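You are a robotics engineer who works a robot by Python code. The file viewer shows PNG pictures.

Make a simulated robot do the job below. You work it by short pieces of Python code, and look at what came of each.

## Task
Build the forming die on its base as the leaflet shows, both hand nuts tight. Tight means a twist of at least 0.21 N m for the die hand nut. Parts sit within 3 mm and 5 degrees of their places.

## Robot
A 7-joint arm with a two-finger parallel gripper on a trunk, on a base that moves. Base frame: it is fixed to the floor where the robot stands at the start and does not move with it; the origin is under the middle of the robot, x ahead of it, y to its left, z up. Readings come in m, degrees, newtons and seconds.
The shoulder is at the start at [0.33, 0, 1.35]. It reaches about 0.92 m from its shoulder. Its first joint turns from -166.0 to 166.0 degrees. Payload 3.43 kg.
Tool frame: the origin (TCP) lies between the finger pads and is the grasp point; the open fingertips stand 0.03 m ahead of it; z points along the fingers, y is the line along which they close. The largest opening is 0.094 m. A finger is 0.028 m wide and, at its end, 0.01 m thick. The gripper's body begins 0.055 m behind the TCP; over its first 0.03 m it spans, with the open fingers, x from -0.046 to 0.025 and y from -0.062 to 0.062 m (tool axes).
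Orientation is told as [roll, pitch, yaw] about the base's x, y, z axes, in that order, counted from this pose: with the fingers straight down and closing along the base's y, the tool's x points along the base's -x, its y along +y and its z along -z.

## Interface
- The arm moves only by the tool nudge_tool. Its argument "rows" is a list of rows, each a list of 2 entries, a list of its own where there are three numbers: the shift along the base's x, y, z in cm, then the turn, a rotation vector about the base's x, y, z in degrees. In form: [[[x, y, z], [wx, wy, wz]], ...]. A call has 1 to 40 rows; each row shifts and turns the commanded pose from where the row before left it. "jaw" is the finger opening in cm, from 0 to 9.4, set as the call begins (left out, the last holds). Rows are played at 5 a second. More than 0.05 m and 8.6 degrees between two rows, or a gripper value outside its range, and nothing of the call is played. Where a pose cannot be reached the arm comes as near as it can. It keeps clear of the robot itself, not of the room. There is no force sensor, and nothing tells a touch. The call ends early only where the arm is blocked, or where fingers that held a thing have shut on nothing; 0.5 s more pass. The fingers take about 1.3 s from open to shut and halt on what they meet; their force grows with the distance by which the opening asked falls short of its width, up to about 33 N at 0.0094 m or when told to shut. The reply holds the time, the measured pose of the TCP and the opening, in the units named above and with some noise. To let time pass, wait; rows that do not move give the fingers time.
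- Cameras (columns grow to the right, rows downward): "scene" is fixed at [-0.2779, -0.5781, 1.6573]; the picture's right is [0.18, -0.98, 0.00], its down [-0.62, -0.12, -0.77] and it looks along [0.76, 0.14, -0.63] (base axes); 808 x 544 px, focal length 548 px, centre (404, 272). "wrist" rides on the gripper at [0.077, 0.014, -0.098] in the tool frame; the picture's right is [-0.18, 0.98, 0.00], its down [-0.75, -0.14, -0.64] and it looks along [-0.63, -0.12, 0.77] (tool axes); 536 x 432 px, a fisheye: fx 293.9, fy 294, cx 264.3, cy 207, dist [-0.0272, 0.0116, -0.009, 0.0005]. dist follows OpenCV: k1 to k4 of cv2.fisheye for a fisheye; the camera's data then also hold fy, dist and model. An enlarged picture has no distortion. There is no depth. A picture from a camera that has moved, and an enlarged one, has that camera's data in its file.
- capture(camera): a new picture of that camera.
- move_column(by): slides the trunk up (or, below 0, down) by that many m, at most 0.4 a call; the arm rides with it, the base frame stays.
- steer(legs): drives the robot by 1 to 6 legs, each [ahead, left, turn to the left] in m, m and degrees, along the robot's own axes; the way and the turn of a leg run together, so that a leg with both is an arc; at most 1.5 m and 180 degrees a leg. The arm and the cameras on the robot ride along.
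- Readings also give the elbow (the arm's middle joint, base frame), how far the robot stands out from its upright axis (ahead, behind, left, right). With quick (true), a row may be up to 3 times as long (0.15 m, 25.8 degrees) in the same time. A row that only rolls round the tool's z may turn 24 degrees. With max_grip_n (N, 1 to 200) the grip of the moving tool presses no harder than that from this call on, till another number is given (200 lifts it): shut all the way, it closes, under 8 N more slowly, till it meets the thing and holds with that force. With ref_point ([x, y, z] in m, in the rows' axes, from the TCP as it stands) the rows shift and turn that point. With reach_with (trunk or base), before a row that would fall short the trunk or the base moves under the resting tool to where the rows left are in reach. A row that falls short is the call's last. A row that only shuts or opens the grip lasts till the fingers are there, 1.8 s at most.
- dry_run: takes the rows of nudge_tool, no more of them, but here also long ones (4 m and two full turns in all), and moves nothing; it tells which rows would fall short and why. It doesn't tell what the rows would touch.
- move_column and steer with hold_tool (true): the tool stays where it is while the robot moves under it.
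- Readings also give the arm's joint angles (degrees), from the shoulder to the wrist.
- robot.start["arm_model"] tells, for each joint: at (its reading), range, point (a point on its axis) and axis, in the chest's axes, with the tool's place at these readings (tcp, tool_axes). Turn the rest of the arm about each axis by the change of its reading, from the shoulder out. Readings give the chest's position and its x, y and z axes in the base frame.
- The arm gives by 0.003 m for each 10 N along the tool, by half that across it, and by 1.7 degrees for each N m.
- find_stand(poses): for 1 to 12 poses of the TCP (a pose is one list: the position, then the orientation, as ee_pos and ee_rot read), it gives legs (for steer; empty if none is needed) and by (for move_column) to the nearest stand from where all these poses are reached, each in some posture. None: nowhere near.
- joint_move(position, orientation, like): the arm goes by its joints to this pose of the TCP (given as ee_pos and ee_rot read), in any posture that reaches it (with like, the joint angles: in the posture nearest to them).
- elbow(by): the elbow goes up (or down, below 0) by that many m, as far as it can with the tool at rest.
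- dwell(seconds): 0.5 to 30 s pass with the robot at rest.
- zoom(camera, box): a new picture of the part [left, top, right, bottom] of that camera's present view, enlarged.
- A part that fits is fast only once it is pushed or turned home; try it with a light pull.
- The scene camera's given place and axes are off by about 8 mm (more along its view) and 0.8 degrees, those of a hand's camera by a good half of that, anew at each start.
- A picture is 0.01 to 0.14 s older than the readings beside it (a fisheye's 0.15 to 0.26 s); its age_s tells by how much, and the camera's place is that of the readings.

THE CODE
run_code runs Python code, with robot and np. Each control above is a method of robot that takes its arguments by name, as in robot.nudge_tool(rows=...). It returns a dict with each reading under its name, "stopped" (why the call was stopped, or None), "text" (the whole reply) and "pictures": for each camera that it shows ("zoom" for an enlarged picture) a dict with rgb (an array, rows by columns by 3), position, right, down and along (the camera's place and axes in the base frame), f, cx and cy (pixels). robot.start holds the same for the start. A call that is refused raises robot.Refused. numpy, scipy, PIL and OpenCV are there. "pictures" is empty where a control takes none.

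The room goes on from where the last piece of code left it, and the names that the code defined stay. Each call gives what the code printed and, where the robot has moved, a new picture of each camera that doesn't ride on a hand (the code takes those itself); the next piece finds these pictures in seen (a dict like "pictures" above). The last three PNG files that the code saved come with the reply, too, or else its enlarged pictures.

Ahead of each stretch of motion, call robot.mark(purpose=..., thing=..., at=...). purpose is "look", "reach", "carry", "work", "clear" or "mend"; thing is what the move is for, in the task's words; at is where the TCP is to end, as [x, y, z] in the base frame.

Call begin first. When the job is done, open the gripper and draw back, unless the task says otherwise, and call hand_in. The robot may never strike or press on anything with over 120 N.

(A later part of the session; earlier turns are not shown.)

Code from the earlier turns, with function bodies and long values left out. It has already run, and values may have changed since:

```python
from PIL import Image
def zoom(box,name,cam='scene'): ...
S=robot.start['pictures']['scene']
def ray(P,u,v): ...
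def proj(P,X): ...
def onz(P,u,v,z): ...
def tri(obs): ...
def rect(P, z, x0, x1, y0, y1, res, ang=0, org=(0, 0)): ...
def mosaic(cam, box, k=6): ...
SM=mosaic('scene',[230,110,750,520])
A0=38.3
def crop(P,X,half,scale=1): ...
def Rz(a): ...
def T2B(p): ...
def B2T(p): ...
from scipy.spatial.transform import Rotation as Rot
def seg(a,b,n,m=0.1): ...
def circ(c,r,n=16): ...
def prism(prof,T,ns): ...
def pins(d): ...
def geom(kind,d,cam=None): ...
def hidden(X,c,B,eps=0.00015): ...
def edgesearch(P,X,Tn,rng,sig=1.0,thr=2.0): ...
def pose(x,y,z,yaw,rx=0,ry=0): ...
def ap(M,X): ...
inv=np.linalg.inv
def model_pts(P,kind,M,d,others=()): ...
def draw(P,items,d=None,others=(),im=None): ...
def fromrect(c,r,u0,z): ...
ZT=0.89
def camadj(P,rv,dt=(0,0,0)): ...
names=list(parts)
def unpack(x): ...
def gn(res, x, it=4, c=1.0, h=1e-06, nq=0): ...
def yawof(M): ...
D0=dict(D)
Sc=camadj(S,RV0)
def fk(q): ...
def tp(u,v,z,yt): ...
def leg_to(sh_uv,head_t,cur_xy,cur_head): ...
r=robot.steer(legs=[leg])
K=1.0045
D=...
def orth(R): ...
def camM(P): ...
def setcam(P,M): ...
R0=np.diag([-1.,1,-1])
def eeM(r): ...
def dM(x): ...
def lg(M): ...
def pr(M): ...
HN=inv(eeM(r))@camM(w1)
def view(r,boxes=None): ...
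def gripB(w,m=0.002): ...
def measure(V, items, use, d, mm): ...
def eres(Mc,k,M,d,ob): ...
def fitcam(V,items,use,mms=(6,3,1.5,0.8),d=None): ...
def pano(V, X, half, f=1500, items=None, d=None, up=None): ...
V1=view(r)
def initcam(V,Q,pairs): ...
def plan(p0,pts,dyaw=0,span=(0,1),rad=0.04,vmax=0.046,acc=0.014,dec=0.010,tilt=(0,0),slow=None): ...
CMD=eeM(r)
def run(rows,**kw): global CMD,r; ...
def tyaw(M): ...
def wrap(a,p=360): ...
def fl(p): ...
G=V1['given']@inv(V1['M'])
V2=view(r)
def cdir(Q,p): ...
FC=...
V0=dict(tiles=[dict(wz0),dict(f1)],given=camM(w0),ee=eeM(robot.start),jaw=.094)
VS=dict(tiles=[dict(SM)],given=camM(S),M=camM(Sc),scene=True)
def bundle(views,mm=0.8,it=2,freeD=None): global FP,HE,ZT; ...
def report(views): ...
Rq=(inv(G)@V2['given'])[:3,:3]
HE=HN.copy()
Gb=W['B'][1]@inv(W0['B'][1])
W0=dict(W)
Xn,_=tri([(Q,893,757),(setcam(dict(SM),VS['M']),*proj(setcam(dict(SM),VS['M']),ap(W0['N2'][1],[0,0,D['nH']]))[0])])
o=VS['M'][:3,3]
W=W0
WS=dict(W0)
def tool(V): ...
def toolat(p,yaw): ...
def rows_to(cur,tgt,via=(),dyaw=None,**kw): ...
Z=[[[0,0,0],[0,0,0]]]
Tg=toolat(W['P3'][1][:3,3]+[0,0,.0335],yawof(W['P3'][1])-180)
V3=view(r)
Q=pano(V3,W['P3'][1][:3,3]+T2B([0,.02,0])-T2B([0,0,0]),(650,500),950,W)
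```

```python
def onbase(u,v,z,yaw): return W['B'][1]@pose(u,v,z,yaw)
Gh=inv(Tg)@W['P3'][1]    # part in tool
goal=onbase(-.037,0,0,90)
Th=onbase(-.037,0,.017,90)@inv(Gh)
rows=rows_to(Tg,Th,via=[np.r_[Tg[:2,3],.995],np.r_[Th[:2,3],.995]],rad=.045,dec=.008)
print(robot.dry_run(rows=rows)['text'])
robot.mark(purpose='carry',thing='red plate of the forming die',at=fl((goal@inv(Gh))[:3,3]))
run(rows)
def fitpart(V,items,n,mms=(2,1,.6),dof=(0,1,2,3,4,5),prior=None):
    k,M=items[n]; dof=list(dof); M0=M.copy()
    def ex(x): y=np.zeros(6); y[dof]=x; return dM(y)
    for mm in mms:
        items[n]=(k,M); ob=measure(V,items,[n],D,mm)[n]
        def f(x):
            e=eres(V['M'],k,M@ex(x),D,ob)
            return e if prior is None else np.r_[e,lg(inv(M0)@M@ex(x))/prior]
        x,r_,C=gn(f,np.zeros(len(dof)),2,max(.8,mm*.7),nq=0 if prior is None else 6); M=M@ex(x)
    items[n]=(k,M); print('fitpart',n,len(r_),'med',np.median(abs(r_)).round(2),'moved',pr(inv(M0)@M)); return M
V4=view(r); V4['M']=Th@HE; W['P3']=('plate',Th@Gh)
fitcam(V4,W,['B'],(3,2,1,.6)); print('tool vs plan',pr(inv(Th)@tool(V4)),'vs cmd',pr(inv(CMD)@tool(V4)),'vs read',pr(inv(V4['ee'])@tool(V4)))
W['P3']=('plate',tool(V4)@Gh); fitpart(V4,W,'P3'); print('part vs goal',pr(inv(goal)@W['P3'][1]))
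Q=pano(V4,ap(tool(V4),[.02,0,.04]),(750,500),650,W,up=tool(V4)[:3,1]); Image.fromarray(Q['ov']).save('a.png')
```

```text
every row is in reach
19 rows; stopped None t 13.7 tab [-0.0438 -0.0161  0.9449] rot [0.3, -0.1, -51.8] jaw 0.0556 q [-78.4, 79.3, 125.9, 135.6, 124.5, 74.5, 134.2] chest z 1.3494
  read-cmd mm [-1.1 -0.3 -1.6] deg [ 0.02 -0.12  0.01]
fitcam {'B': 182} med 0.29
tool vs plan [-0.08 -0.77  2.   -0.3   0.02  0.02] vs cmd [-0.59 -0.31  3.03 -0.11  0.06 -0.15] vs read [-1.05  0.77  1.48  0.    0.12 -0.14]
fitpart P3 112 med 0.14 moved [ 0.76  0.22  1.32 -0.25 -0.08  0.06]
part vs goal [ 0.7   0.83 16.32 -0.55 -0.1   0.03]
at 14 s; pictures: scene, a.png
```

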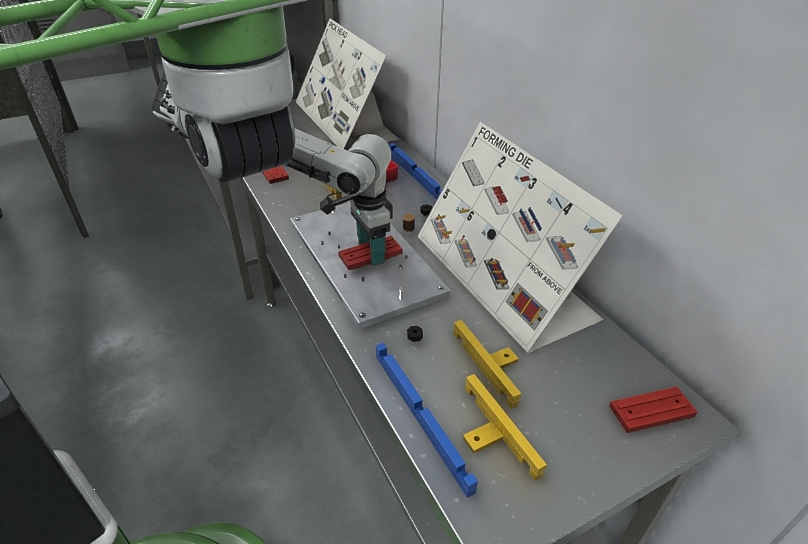

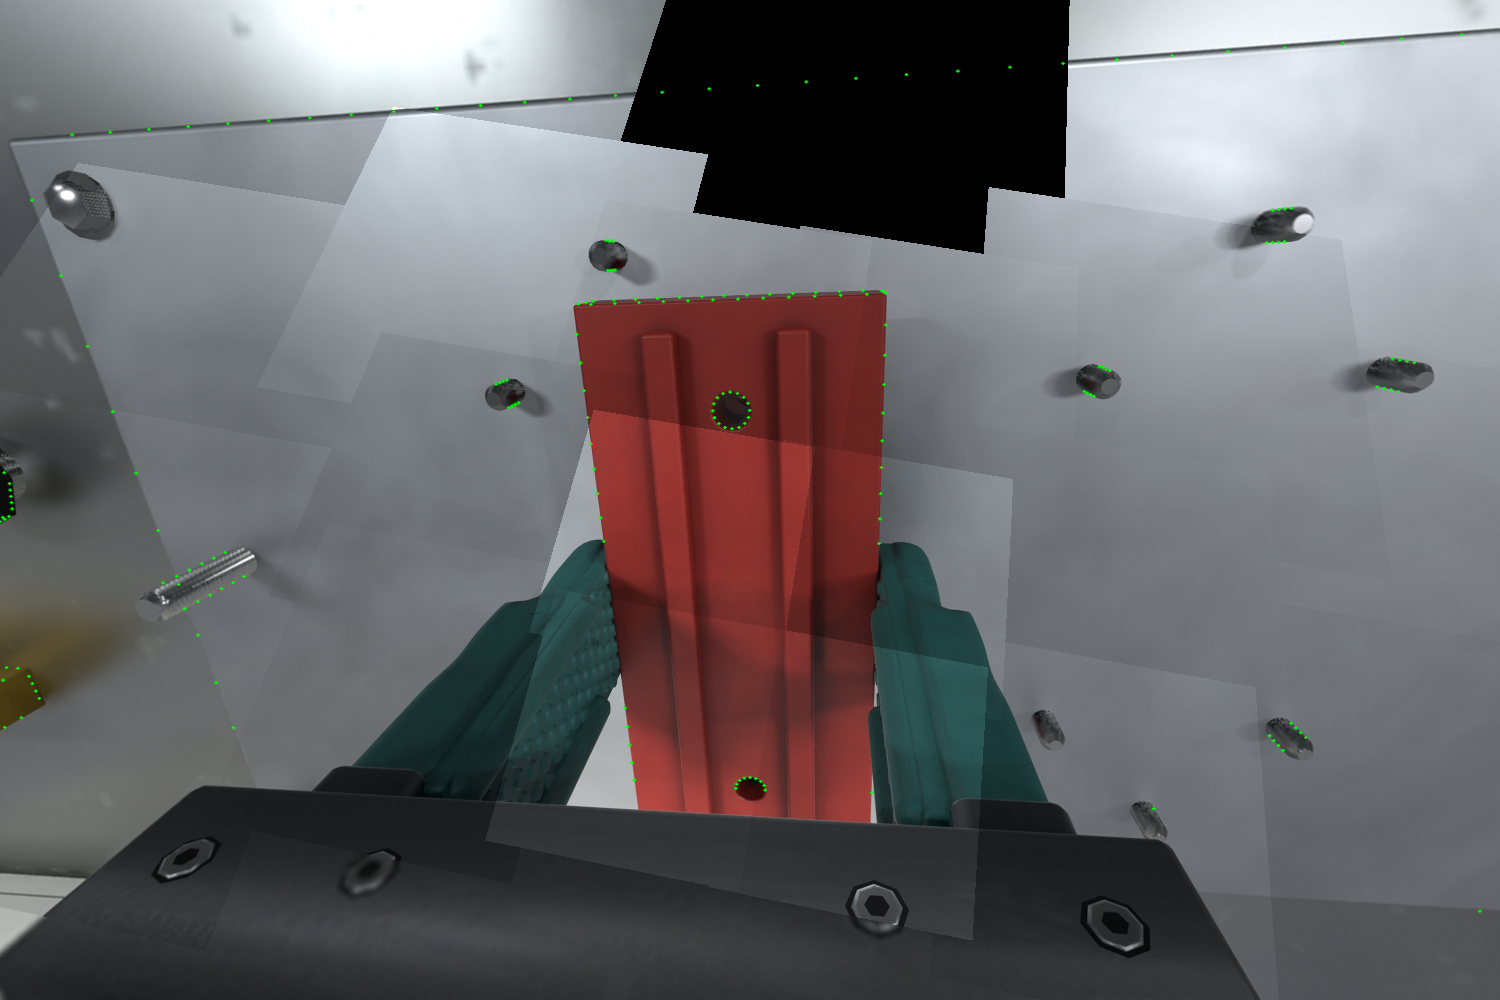

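```python
def lower(V,n,goal,dz=-0.0005,first=.003,speed=.005,tiltk=0.0):
    # bring the held part n to goal, (dz above it), correcting in the first mm
    M=W[n][1]; T=tool(V); dy=wrap(yawof(goal)-yawof(M))
    tl=np.degrees(Rot.from_matrix(goal[:3,:3]@(Rz(dy)@M[:3,:3]).T).as_rotvec())[:2]*tiltk
    R=Rot.from_rotvec(np.radians([*tl,dy])).as_matrix()
    d_=goal[:3,3]+[0,0,dz]+R@(T[:3,3]-M[:3,3])-T[:3,3]
    rows=[[[float(d_[0]*100),float(d_[1]*100),-first*100],[float(tl[0]),float(tl[1]),float(dy)]]]
    rem=-d_[2]-first; k=int(np.ceil(rem/speed)); w=np.ones(k+1); w[-1]=.5; w/=w.sum()
    rows+=[[[0,0,float(-rem*a*100)],[0,0,0]] for a in w]
    T2=T.copy(); T2[:3,3]+=d_; T2[:3,:3]=R@T[:3,:3]
    return rows,T2
def look(Tp,refs,held=None,goal=None,name='a.png',mms=(2,1,.6),f=650,prior=None):
    global Gh
    V=view(r); V['M']=Tp@HE
    if held: W[held]=(W[held][0],Tp@Gh)
    fitcam(V,W,refs,mms); print('tool vs plan',pr(inv(Tp)@tool(V)),'vs cmd',pr(inv(CMD)@tool(V)),'vs read',pr(inv(V['ee'])@tool(V)))
    if held:
        W[held]=(W[held][0],tool(V)@Gh); fitpart(V,W,held,prior=prior); Gh=inv(tool(V))@W[held][1]
        if goal is not None: print('part vs goal',pr(inv(goal)@W[held][1]))
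    Q=pano(V,ap(tool(V),[.02,0,.04]),(700,430),f,W,up=tool(V)[:3,1]); Image.fromarray(Q['ov']).save(name); V['Q']=Q; V['cmd']=CMD.copy()
    return V
Gh=inv(tool(V4))@W['P3'][1]
rows,T2=lower(V4,'P3',goal,tiltk=.6)
run(rows)
V5=look(T2,['B'],'P3',goal)
```

```text
5 rows; stopped None t 14.9 tab [-0.0418 -0.0164  0.9307] rot [0.0, 0.1, -51.7] jaw 0.0556 q [-78.1, 78.2, 127.3, 133.4, 125.5, 73.2, 135.0] chest z 1.3495
  read-cmd mm [-0.5  0.6  1.1] deg [0.24 0.01 0.14]
fitcam {'B': 143} med 0.32
tool vs plan [-0.27  0.53 -3.08  0.09 -0.16  0.04] vs cmd [-0.86  0.23 -0.05 -0.01 -0.1  -0.12] vs read [-1.65  0.29  1.01  0.13 -0.3   0.02]
fitpart P3 112 med 0.14 moved [ 0.01 -0.01  0.01 -0.08 -0.01 -0.  ]
part vs goal [-0.35 -0.49  2.59 -0.2   0.11 -0.04]
at 15 s; pictures: scene, a.png
```

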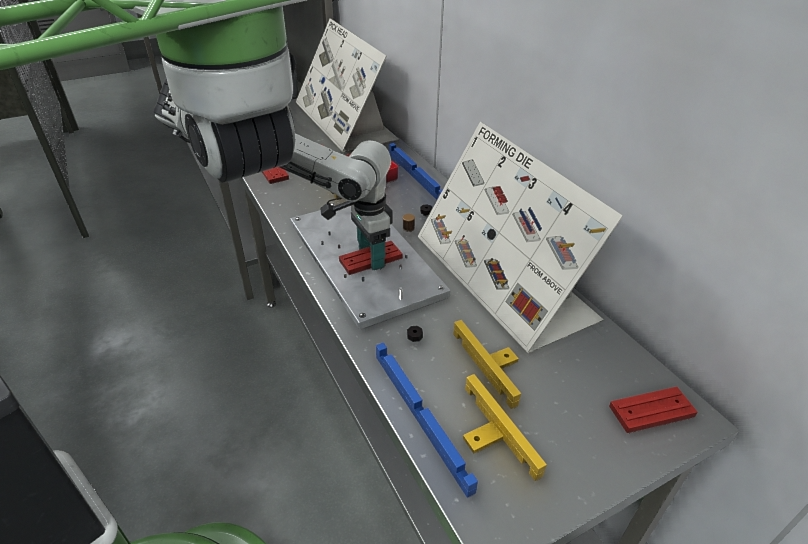

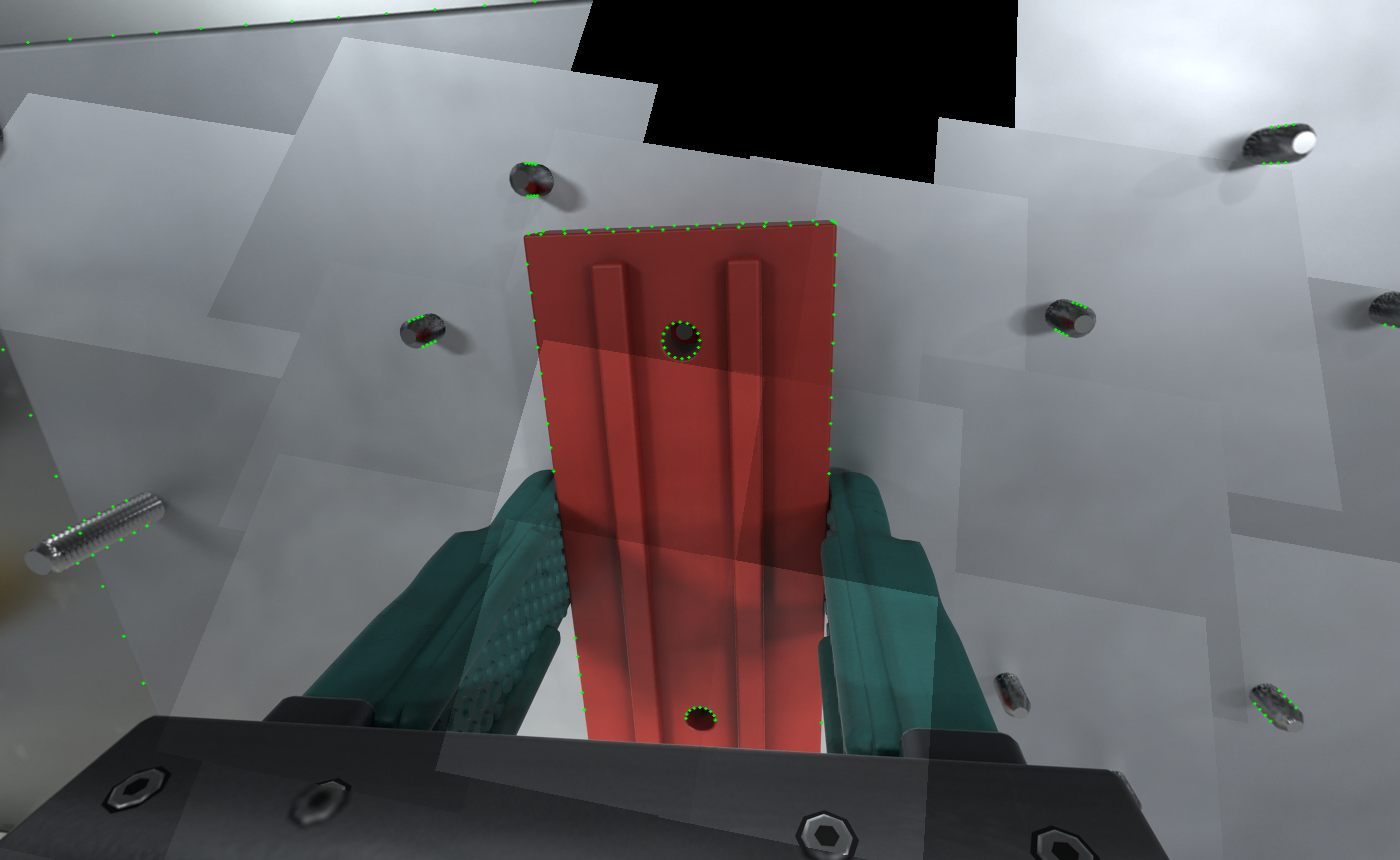

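```python
def rseg(a,b,n,m,n1,n2,rho,cam):
    X,T=seg(a,b,n,m)
    if rho==0 or cam is None: return X,T
    n1=np.array(n1,float);n2=np.array(n2,float); v=cam-X; a1=v@n1; a2=v@n2; h=np.hypot(a1,a2)+1e-12
    sil=(a1*a2<0); c1=np.where(sil,abs(a2)/h,.7071); c2=np.where(sil,abs(a1)/h,.7071)
    return X+rho*((c1-1)[:,None]*n1+(c2-1)[:,None]*n2),T
_cam=None;_rho=0
def prism(prof,T,ns):
    E=[]; p=np.array(prof,float); e=np.roll(p,-1,0)-p; e/=np.linalg.norm(e,axis=1)[:,None]
    sg=np.sign((p[:,0]*np.roll(p[:,1],-1)-p[:,1]*np.roll(p[:,0],-1)).sum()); N=sg*np.stack([e[:,1],0*e[:,0],-e[:,0]],1)
    for i in range(len(prof)):
        a,b=prof[i],prof[(i+1)%len(prof)]
        for s in(-1,1): E.append(rseg([a[0],s*T/2,a[1]],[b[0],s*T/2,b[1]],ns[i],0.2 if ns[i]<6 else 0.04,N[i],[0,s,0],_rho,_cam))
        cvx=sg*(e[i-1,0]*e[i,1]-e[i-1,1]*e[i,0])>0
        E.append(rseg([a[0],-T/2,a[1]],[a[0],T/2,a[1]],5 if T<0.03 else 14,0.2 if T<0.03 else 0.06,N[i],N[i-1],_rho*cvx,_cam))
    return E
geom0=geom
def geom(kind,d,cam=None,sharp=False):
    global _cam,_rho
    _cam=cam; _rho=0 if sharp else {'plate':d['prho'],'rail':d['rrho'],'bar':d['brho'],'end':d['brho'],'base':d['Brho'],'nut':0}[kind]
    X,T,B=geom0(kind,d,cam)
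    if kind=='base':
        E=[(X,T)]
        for (x,y),r_,rt,h in[(p,d['pinr'],d['stip'],d['pinH']) for p in pins(d)]+[((s*d['su'],0),d['sr'],d['stip2'],d['sH']) for s in(-1,1)]:
            a=np.arctan2(cam[1]-y,cam[0]-x)+np.linspace(-1,1,5)
            E.append((np.stack([x+r_*np.cos(a),y+r_*np.sin(a),0*a],1),np.stack([-np.sin(a),np.cos(a),0*a],1)))
            E.append(circ([x,y,h],rt,8))
        X,T=np.vstack([e[0] for e in E]),np.vstack([e[1] for e in E])
    return X,T,B
def model_pts(P,kind,M,d,others=()):
    c=ap(inv(M),P['position']); Xs,Tn,B=geom(kind,d,c,True); X=geom(kind,d,c)[0]; vis=~hidden(Xs,c,B); Xw=ap(M,X)
    for k2,M2 in others:
        if not isinstance(k2,list) and k2!='base' and kind!='base' and np.linalg.norm(M2[:3,3]-M[:3,3])>.4: continue
        c2=ap(inv(M2),P['position']); B2=k2 if isinstance(k2,list) else geom(k2,d,c2,True)[2]
        vis&=~hidden(ap(inv(M2),Xw),c2,B2,-0.0003 if k2!='base' else 0.001)
    vis&=((Xw-P['position'])@P['along']>0.02)
    return Xw,Tn@M[:3,:3].T,vis,X
D.update(prho=.0004,rrho=.0006,brho=.0006,Brho=.0012,stip=.0015,stip2=.0028,pH=.014,pW=.056,pL=.13,rH=.034,bH=.034,rT=.016,bT=.016)
# start values of pin and stud heights from picked tips
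Q=V5['Q']; Bi=inv(W['B'][1])
for p,c in(((1304,142),(.0655,.074)),((1084,324),(.037,.045)),((409,337),(-.094,.045)),((38,561),(-.18,0))):
    o,dv=ray(Q,*p); o=ap(Bi,o); dv=Bi[:3,:3]@dv; t=(np.array(c)-o[:2])@dv[:2]/(dv[:2]@dv[:2]); print(o+dv*t)
def szoom(X,name,hw=34,sc=1):
    c=proj(setcam(dict(S),VS['M']),X)[0]; z=robot.zoom(camera='scene',box=[int(c[0]-hw),int(c[1]-hw*.67),int(c[0]+hw),int(c[1]+hw*.67)])['pictures']['zoom']
    setcam(z,VS['M']); Image.fromarray((255*(z['rgb']/255.)**.75).astype(np.uint8)).save(name); return z
zs5=szoom(goal[:3,3]+[0,0,.01],'b.png',40)
```

```text
[0.0655 0.074  0.0102]
[0.037  0.0449 0.0095]
[-0.0939  0.0448  0.0095]
[-0.1801  0.0003  0.0271]
at 15 s; pictures: b.png
```

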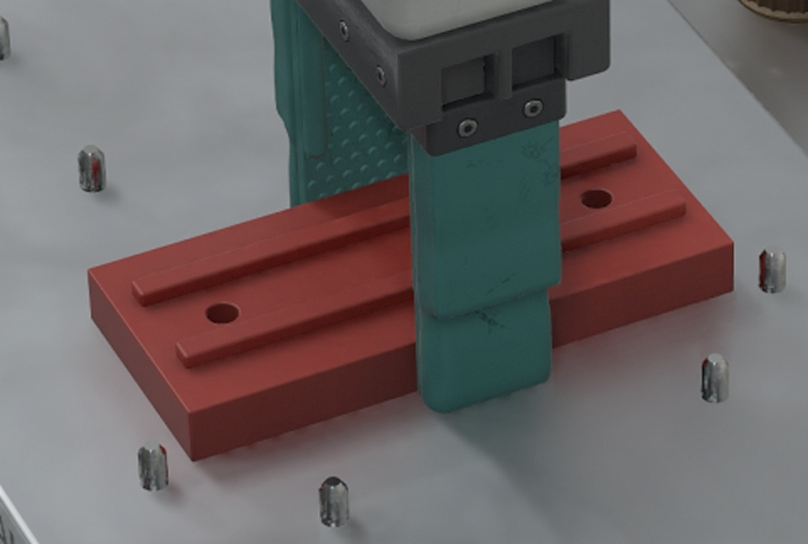

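```python
D.update(pinH=.010,sH=.0275)
Wn=W; W0=dict(WS); W0['h4']=('plate',tool(V4)@Gh); W0['h5']=('plate',tool(V5)@Gh)
V3['use']=['P3','E1','E2']; V3['present']=list(names)
V4['use']=['B']; V4['present']=['B','h4']; V5['use']=['B']; V5['present']=['B','h5']
views=[VS,V0,V1,V2,V3,V4,V5]
D.update(v1=.045,ph=.045,v3=.074,bn=.074,rn=.131)
free=[k for k in D if k not in('v1','ph','v3','bn','rn','prho','rrho','brho','Brho')]
for mm in(1.2,.8,.5): bundle(views,mm,freeD=free)
report(views)
WS={n:W0[n] for n in names}; W=dict(WS); print('B',B2T(W['B'][1][:3,3]),yawof(W['B'][1])-A0)
goal=onbase(-.037,0,0,90)
W['P3']=('plate',tool(V5)@Gh); fitpart(V5,W,'P3'); print('wrist',pr(inv(goal)@W['P3'][1]),'in tool',pr(inv(tool(V5))@W['P3'][1])); keep=W['P3']
def sview(zs,V=None): return dict(tiles=zs,M=VS['M'],scene=True,occ=[] if V is None else [(gripB(V['jaw']),tool(V))])
fitpart(sview([zs5],V5),W,'P3',dof=[2]); print('scene z',pr(inv(goal)@W['P3'][1])); W['P3']=keep
Image.fromarray(draw(setcam(zs5,VS['M']),[('plate',goal),W['B']])).resize((1212,816),Image.LANCZOS).save('b.png')
```

```text
med px 0.266 finger res 2.6
ZT 0.8757 HE [ 4.17  4.91  1.66 -0.2  -0.26 -0.21] sd [0.15 0.22 0.9  0.05 0.05 0.05] FP [0.0137 0.0003]
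med px 0.253 finger res 2.7
ZT 0.8755 HE [ 4.22  4.84  1.78 -0.22 -0.28 -0.2 ] sd [0.15 0.22 0.9  0.05 0.05 0.05] FP [0.0137 0.0002]
med px 0.25 finger res 2.7
ZT 0.8754 HE [ 4.2   4.81  1.81 -0.23 -0.27 -0.2 ] sd [0.15 0.22 0.9  0.05 0.05 0.05] FP [0.0137 0.0002]
{'pL': 130.01, 'pW': 55.99, 'pH': 13.66, 'ph': 45.0, 'pr': 3.49, 'rL': 310.1, 'rT': 16.09, 'rH': 33.63, 'rn': 131.0, 'rw': 17.27, 'rd': 16.92, 'bL': 196.23, 'bT': 15.92, 'bH': 33.64, 'bn': 74.0, 'bw': 17.47, 'bd': 17.3, 'tW': 31.8, 'tL': 64.84, 'tH': 9.61, 'th': 48.99, 'tr': 5.0, 'nA': 29.5, 'nH': 21.03, 'nK': 13.02, 'nr': 4.18, 'BL': 408.22, 'BW': 207.91, 'BH': 20.25, 'u1': 36.81, 'u2': 94.14, 'u3': 65.93, 'v1': 45.0, 'v3': 74.0, 'su': 179.7, 'pinr': 2.97, 'pinH': 10.0, 'sr': 3.55, 'sH': 28.0, 'prho': 0.4, 'rrho': 0.6, 'brho': 0.6, 'Brho': 1.2, 'stip': 1.62, 'stip2': 3.05}
[ 8.54  8.73  5.05 -0.04  0.44 -0.24]
(array([ 1.07, -0.34,  0.05, -0.06,  0.05,  0.18]), array([ 1.35, -0.76, -0.26, -0.1 ,  0.06,  0.21]))
(array([-0.15,  1.58,  1.17, -0.13,  0.05, -0.1 ]), array([-0.09,  0.13,  2.46, -0.1 ,  0.05, -0.12]))
(array([-0.06, -1.01, -0.21,  0.05, -0.06,  0.03]), array([-0.71, -0.4 ,  0.02,  0.02, -0.03, -0.05]))
(array([ 0.34,  0.56,  1.21, -0.03, -0.06,  0.01]), array([-0.19, -1.18,  2.21,  0.09, -0.04,  0.1 ]))
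(array([-0.33,  0.14, -1.37,  0.02, -0.05,  0.06]), array([-0.77,  0.28,  1.23, -0.03, -0.01, -0.14]))
(array([-0.67, -0.14, -0.92,  0.04,  0.06, -0.02]), array([-1.6 , -0.25, -0.05,  0.16, -0.11, -0.04]))
B [-0.0058 -0.0169  0.8956] 0.0894516061655466
fitpart P3 117 med 0.45 moved [-0.19  0.14 -0.46  0.58  0.16 -0.02]
wrist [-0.48 -0.35  2.48  0.41  0.08 -0.02] in tool [   0.58   -0.35   32.63 -179.75    0.06   -0.11]
fitpart P3 100 med 0.58 moved [ 0.    0.   -2.42 -0.    0.    0.  ]
scene z [-0.49 -0.34  0.06  0.41  0.08 -0.02]
at 15 s; pictures: b.png
```

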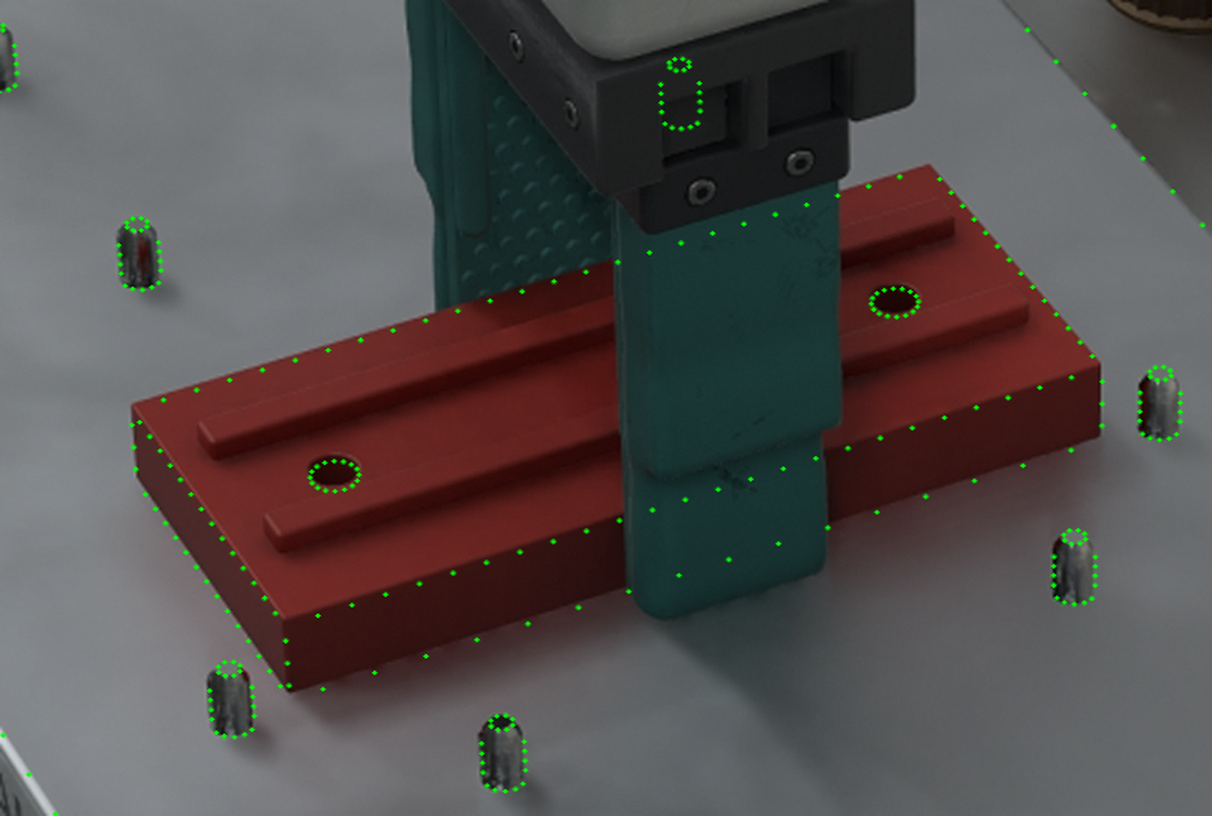

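```python
Gh=inv(tool(V5))@W['P3'][1]
V6=look(tool(V5),['B'],'P3',goal,mms=(3,2,1,.6))
print(V6['full']['age_s'],V5['full']['age_s'],V6['given'][:3,3],V5['given'][:3,3],[t['age_s'] for t in V5['tiles']])
```

```text
fitcam {'B': 320} med 0.27
tool vs plan [-0.03  0.01  0.02 -0.    0.06 -0.  ] vs cmd [-0.85 -0.3  -1.09  0.01  0.15 -0.18] vs read [-1.63 -0.25 -0.03  0.15 -0.05 -0.04]
fitpart P3 117 med 0.46 moved [ 0.   -0.    0.   -0.02 -0.01 -0.  ]
part vs goal [-0.49 -0.36  2.47  0.39  0.02 -0.02]
0.241 0.241 [ 0.6149 -0.2773  1.0277] [ 0.6149 -0.2773  1.0277] [0.241, 0.241, 0.241, 0.241, 0.241, 0.241, 0.241, 0.241, 0.241, 0.241, 0.241, 0.241, 0.241, 0.241, 0.241, 0.241, 0.241, 0.241]
at 15 s; pictures: a.png
```

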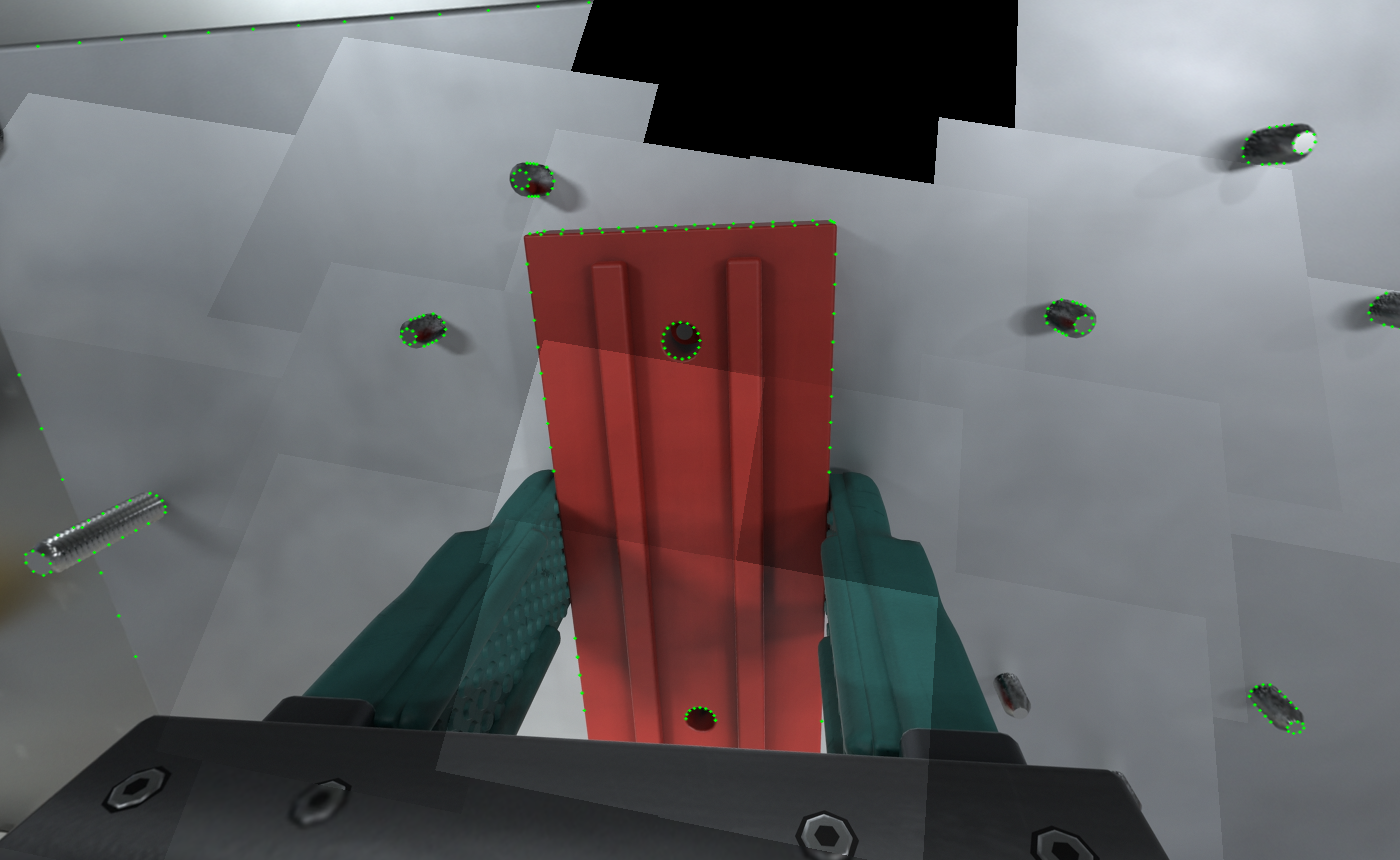

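```python
robot.mark(purpose='clear',thing='red plate of the forming die',at=fl(tool(V5)[:3,3]+[0,0,.06]))
run(Z,jaw=7.2)
V7=look(tool(V5)@dM([0,0,.002,0,0,0]),['B'],'P3',goal,mms=(3,2,1,.6))
```

```text
1 rows; stopped None t 15.7 tab [-0.0415 -0.0165  0.9307] rot [0.0, 0.0, -51.7] jaw 0.0713 q [-78.1, 78.2, 127.3, 133.4, 125.5, 73.1, 135.1] chest z 1.3494
  read-cmd mm [-0.2  0.7  1.1] deg [ 0.17 -0.05  0.14]
fitcam {'B': 321} med 0.3
tool vs plan [-0.05  0.41  0.56 -0.21 -0.04 -0.01] vs cmd [-0.85  0.1   1.45 -0.2   0.05 -0.18] vs read [-1.54 -0.14  2.52 -0.06 -0.05 -0.04]
fitpart P3 139 med 0.27 moved [ 0.06  0.25 -0.03 -0.04 -0.05 -0.03]
part vs goal [-0.5  -0.63 -0.11  0.14  0.07 -0.04]
at 16 s; pictures: scene, a.png
```

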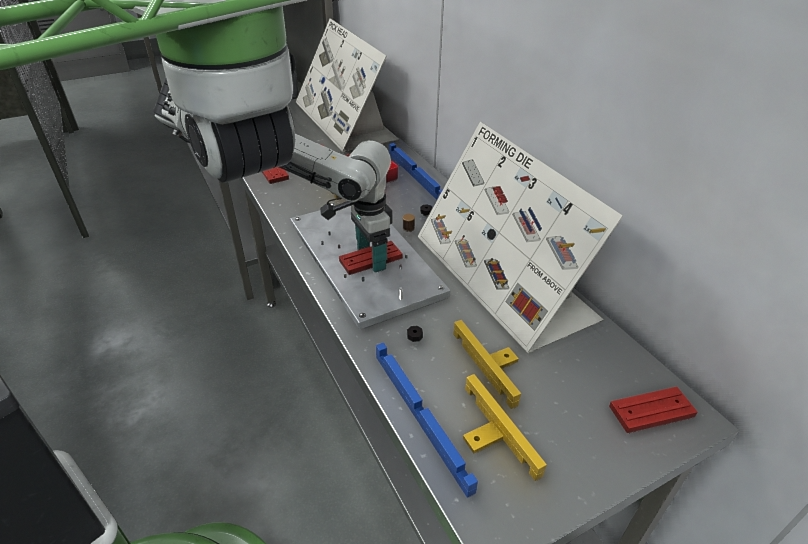

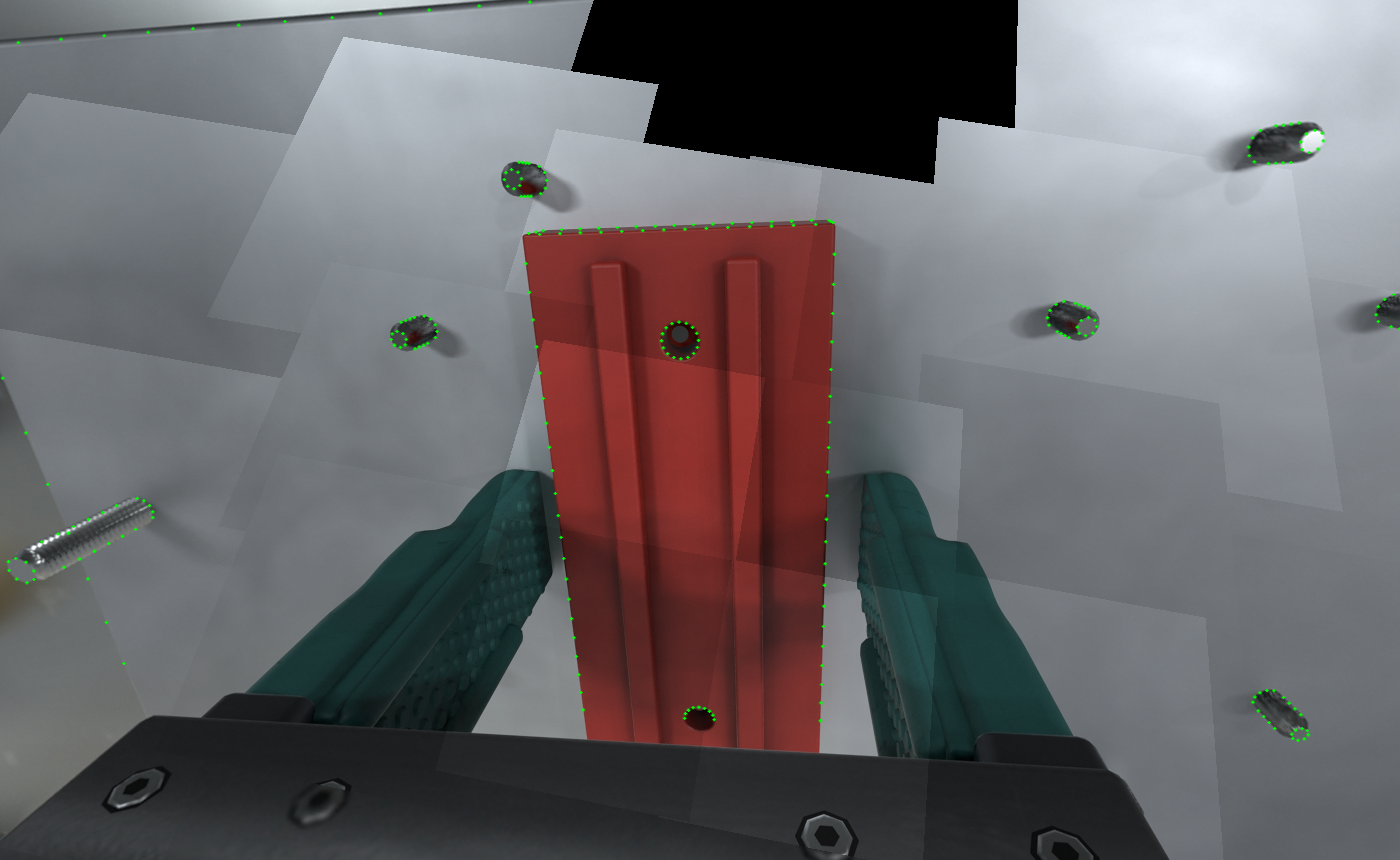

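```python
keep=inv(W['B'][1])@W['P3'][1]
for V,dz in((V2,.0018),(V4,.0018),(V5,.0025)): V['given'][2,3]+=dz
W0['h7']=W['P3']; V7['use']=['B']; V7['present']=['B','h7']; views.append(V7)
bundle(views,.5,freeD=free)
WS={n:W0[n] for n in names}; W=dict(WS)
def flat(M,z): return pose(M[0,3],M[1,3],z,yawof(M))
ZB=W['B'][1][2,3]; W['P3']=('plate',flat(W['B'][1]@keep,ZB))
cur=tool(V7); print(cur[:3,3],CMD[:3,3])
Tg=toolat(W['P4'][1][:3,3]+[0,0,.0392],yawof(W['P4'][1])-180); Th=Tg.copy(); Th[2,3]+=.022
rows=rows_to(cur,Th,via=[np.r_[cur[:2,3],.995],T2B([-.56,-.10,.995]),np.r_[Th[:2,3],.975]],rad=[.045,.1,.03])+Z
print(robot.dry_run(rows=rows+[[[0,0,-2.5],[0,0,0]]])['text'])
```

```text
med px 0.252 finger res 2.6
ZT 0.8767 HE [ 4.14  4.83  1.72 -0.23 -0.25 -0.21] sd [0.15 0.22 0.9  0.04 0.04 0.04] FP [0.0137 0.0002]
[ 0.6522 -0.3468  0.9295] [ 0.6516 -0.3464  0.9296]
every row is in reach
at 16 s; pictures: scene
```

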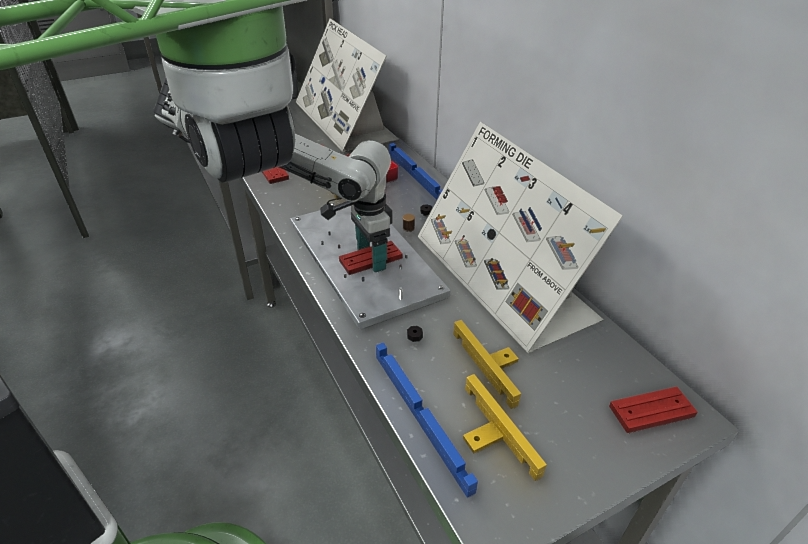

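```python
robot.mark(purpose='reach',thing='second red plate',at=fl(Tg[:3,3]))
run(rows+Z)
V8=look(Th,['P4'],mms=(3,2,1,.6))
```

```text
23 rows; stopped None t 20.4 tab [-0.6169 -0.2707  0.9377] rot [-0.1, 0.0, -65.0] jaw 0.0714 q [27.8, 68.1, 90.3, 64.1, 109.8, 80.4, 119.3] chest z 1.3493
  read-cmd mm [-2.3  1.6 -0.3] deg [ 0.01 -0.03  0.2 ]
fitcam {'P4': 165} med 0.3
tool vs plan [ 0.97 -2.29  0.63  0.05  0.19 -0.05] vs cmd [ 0.33 -2.01  0.77 -0.08  0.19 -0.23] vs read [-2.09 -0.63  0.48 -0.05  0.19 -0.03]
at 20 s; pictures: scene, a.png
```

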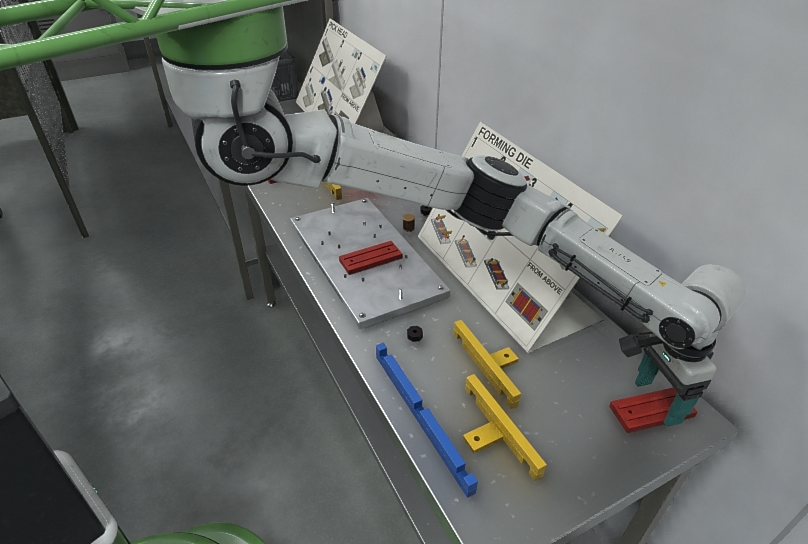

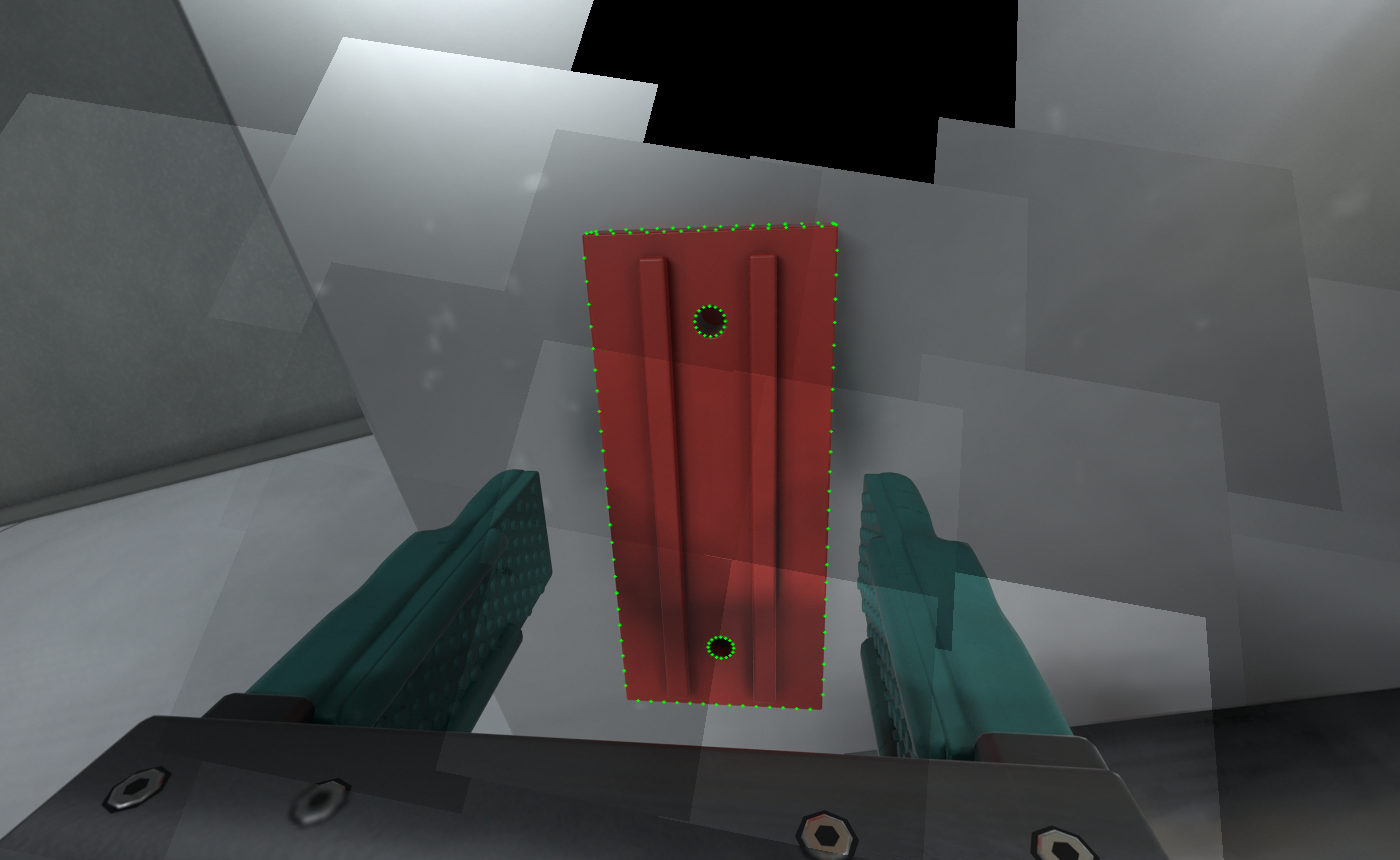

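```python
run(rows_to(tool(V8),Tg,via=[Tg[:3,3]+[0,0,.01]],rad=.008,dec=.006,acc=.008))
run(Z,jaw=0)
V9=look(Tg,['P4'])
print(pr(inv(tool(V9))@W['P4'][1]))
z_=szoom(W['P4'][1][:3,3]+[0,0,.01],'b.png',50)
```

```text
4 rows; stopped None t 21.7 tab [-0.6154 -0.2745  0.9153] rot [-0.1, 0.0, -65.0] jaw 0.0714 q [28.9, 66.8, 91.1, 60.7, 110.1, 78.0, 121.0] chest z 1.3493
  read-cmd mm [-1.2 -0.5 -1.3] deg [0.16 0.1  0.25]
1 rows; stopped None t 23.4 tab [-0.615  -0.2742  0.9149] rot [0.1, -0.1, -65.3] jaw 0.0555 q [29.1, 66.8, 91.1, 60.3, 110.0, 77.9, 121.4] chest z 1.3493
  read-cmd mm [-1.1  0.  -1.7] deg [ 0.15 -0.13 -0.05]
fitcam {'P4': 128} med 0.23
tool vs plan [-0.67  0.13  1.47 -0.29 -0.03  0.04] vs cmd [-0.34 -1.88  2.24 -0.37  0.15 -0.19] vs read [-0.81 -0.92  0.52 -0.19  0.07 -0.24]
[   0.7    -0.32   37.72 -179.71    0.07    0.05]
at 23 s; pictures: scene, a.png, b.png
```

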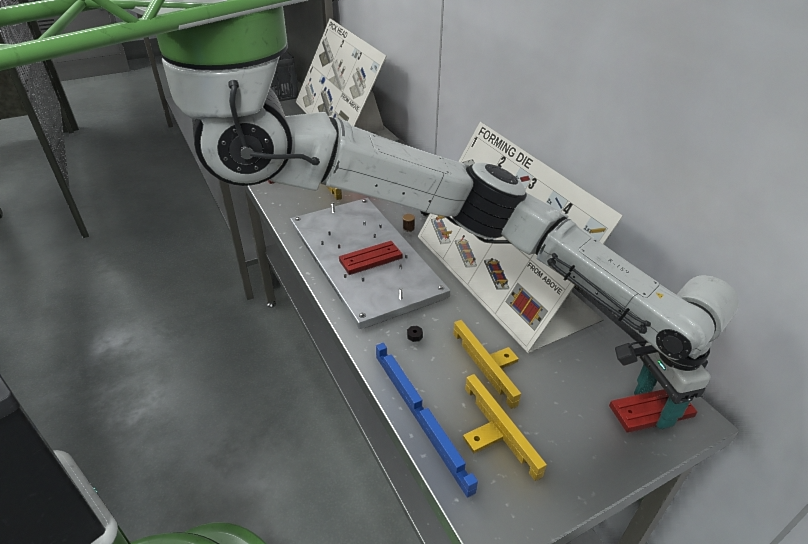

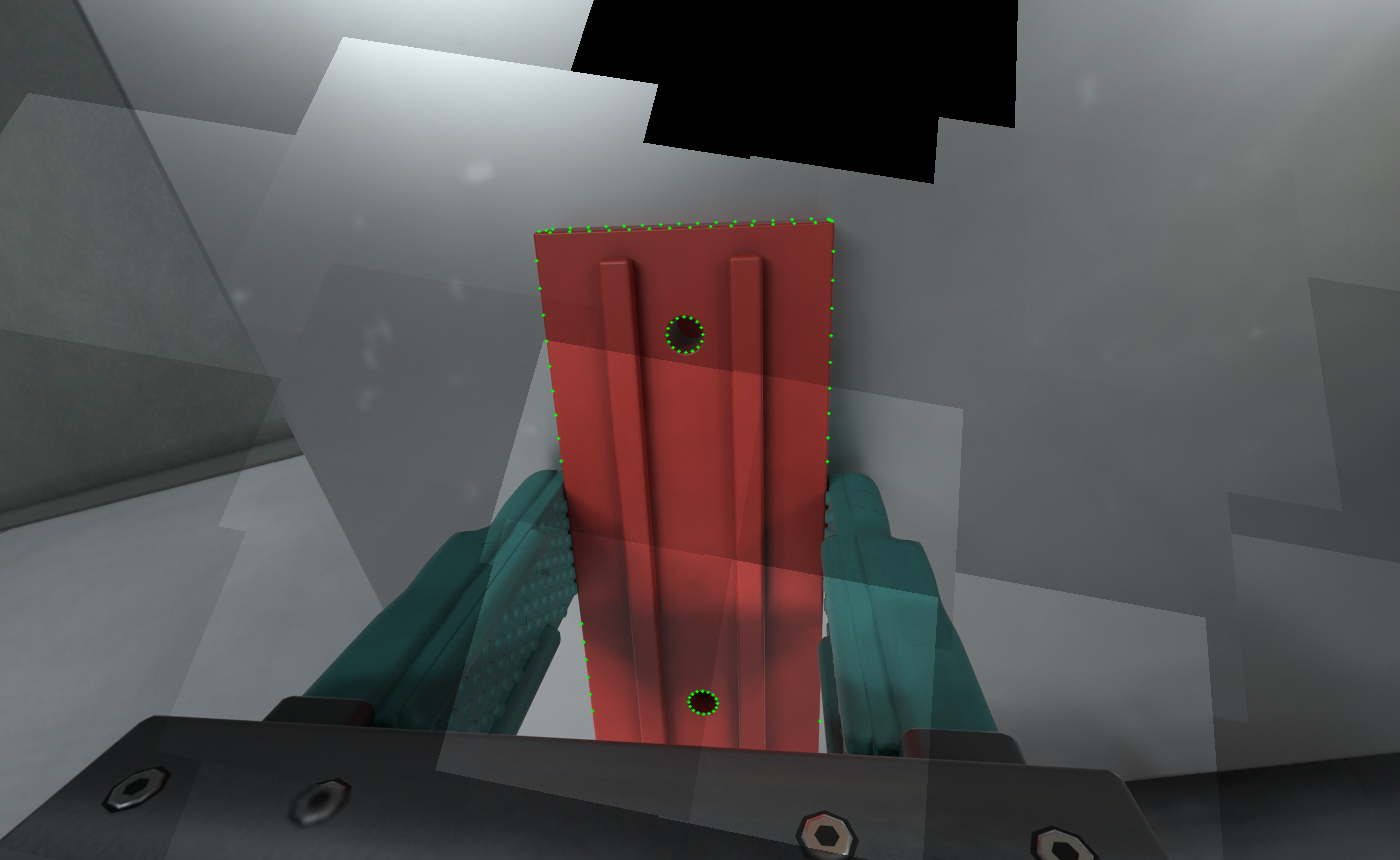

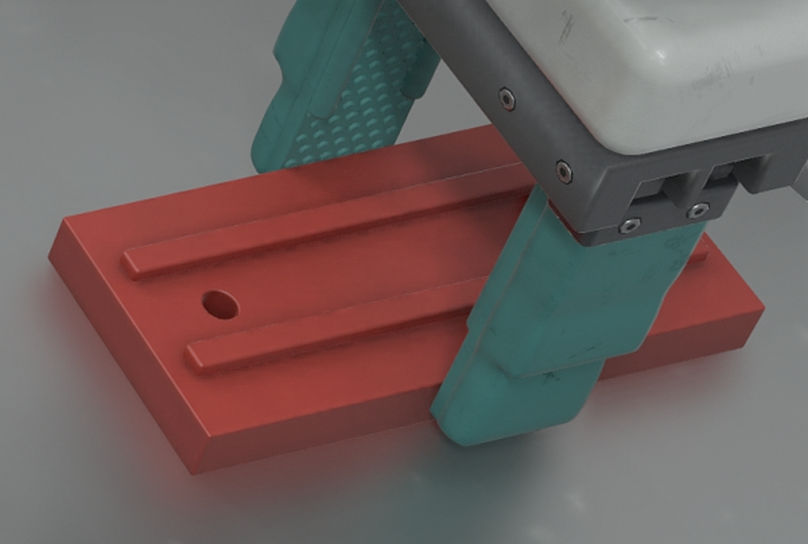

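```python
cur=tool(V9); Gh=inv(cur)@W['P4'][1]
goal=onbase(-.0941,0,0,90)
Th=onbase(-.0946,0,.019,90)@inv(Gh)
rows=rows_to(cur,Th,via=[np.r_[cur[:2,3],.975],T2B([-.55,-.09,1.0]),np.r_[Th[:2,3],1.0]],rad=[.03,.1,.04],dec=.008)+Z*2
print(robot.dry_run(rows=rows)['text'])
robot.mark(purpose='carry',thing='second red plate',at=fl((goal@inv(Gh))[:3,3]+[0,0,.006]))
run(rows)
V10=look(Th,['B','P3'],'P4',goal,mms=(4,2,1,.6)); print(pr(Gh))
```

```text
would fall short: row 13, 14, 15 (row 13: joint 4, 6 at its end (1 is at the shoulder); short by 0.012 m and 0.0 degrees; another posture of the arm reaches the last pose; with reach_with the robot looks for a place from which the rows are in reach)
22 rows; stopped None t 27.3 tab [-0.2599 -0.0453  1.0012] rot [-0.1, 0.3, -54.6] jaw 0.0555 q [-55.7, 47.3, 110.1, 146.5, 130.0, 115.2, 113.2] chest z 1.3494
  read-cmd mm [-109.6 -121.7   45.3] deg [ 0.38  0.31 -2.78]
fitcam {'B': 66, 'P3': 46} med 0.79
tool vs plan [ 0.44  0.97  2.75 -0.05  0.75 -0.27] vs cmd [ 0.56 -0.92  4.98 -0.42  0.91 -0.46] vs read [ 35.97 159.03  50.16  -0.42   0.43  -3.24]
fitpart P4 128 med 0.32 moved [-0.05  0.02 -0.03 -0.02  0.1  -0.04]
part vs goal [ 0.89 -0.5  16.23 -0.08 -0.65  0.23]
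[   0.65   -0.34   37.76 -179.73    0.     -0.11]
at 27 s; pictures: scene, a.png
```

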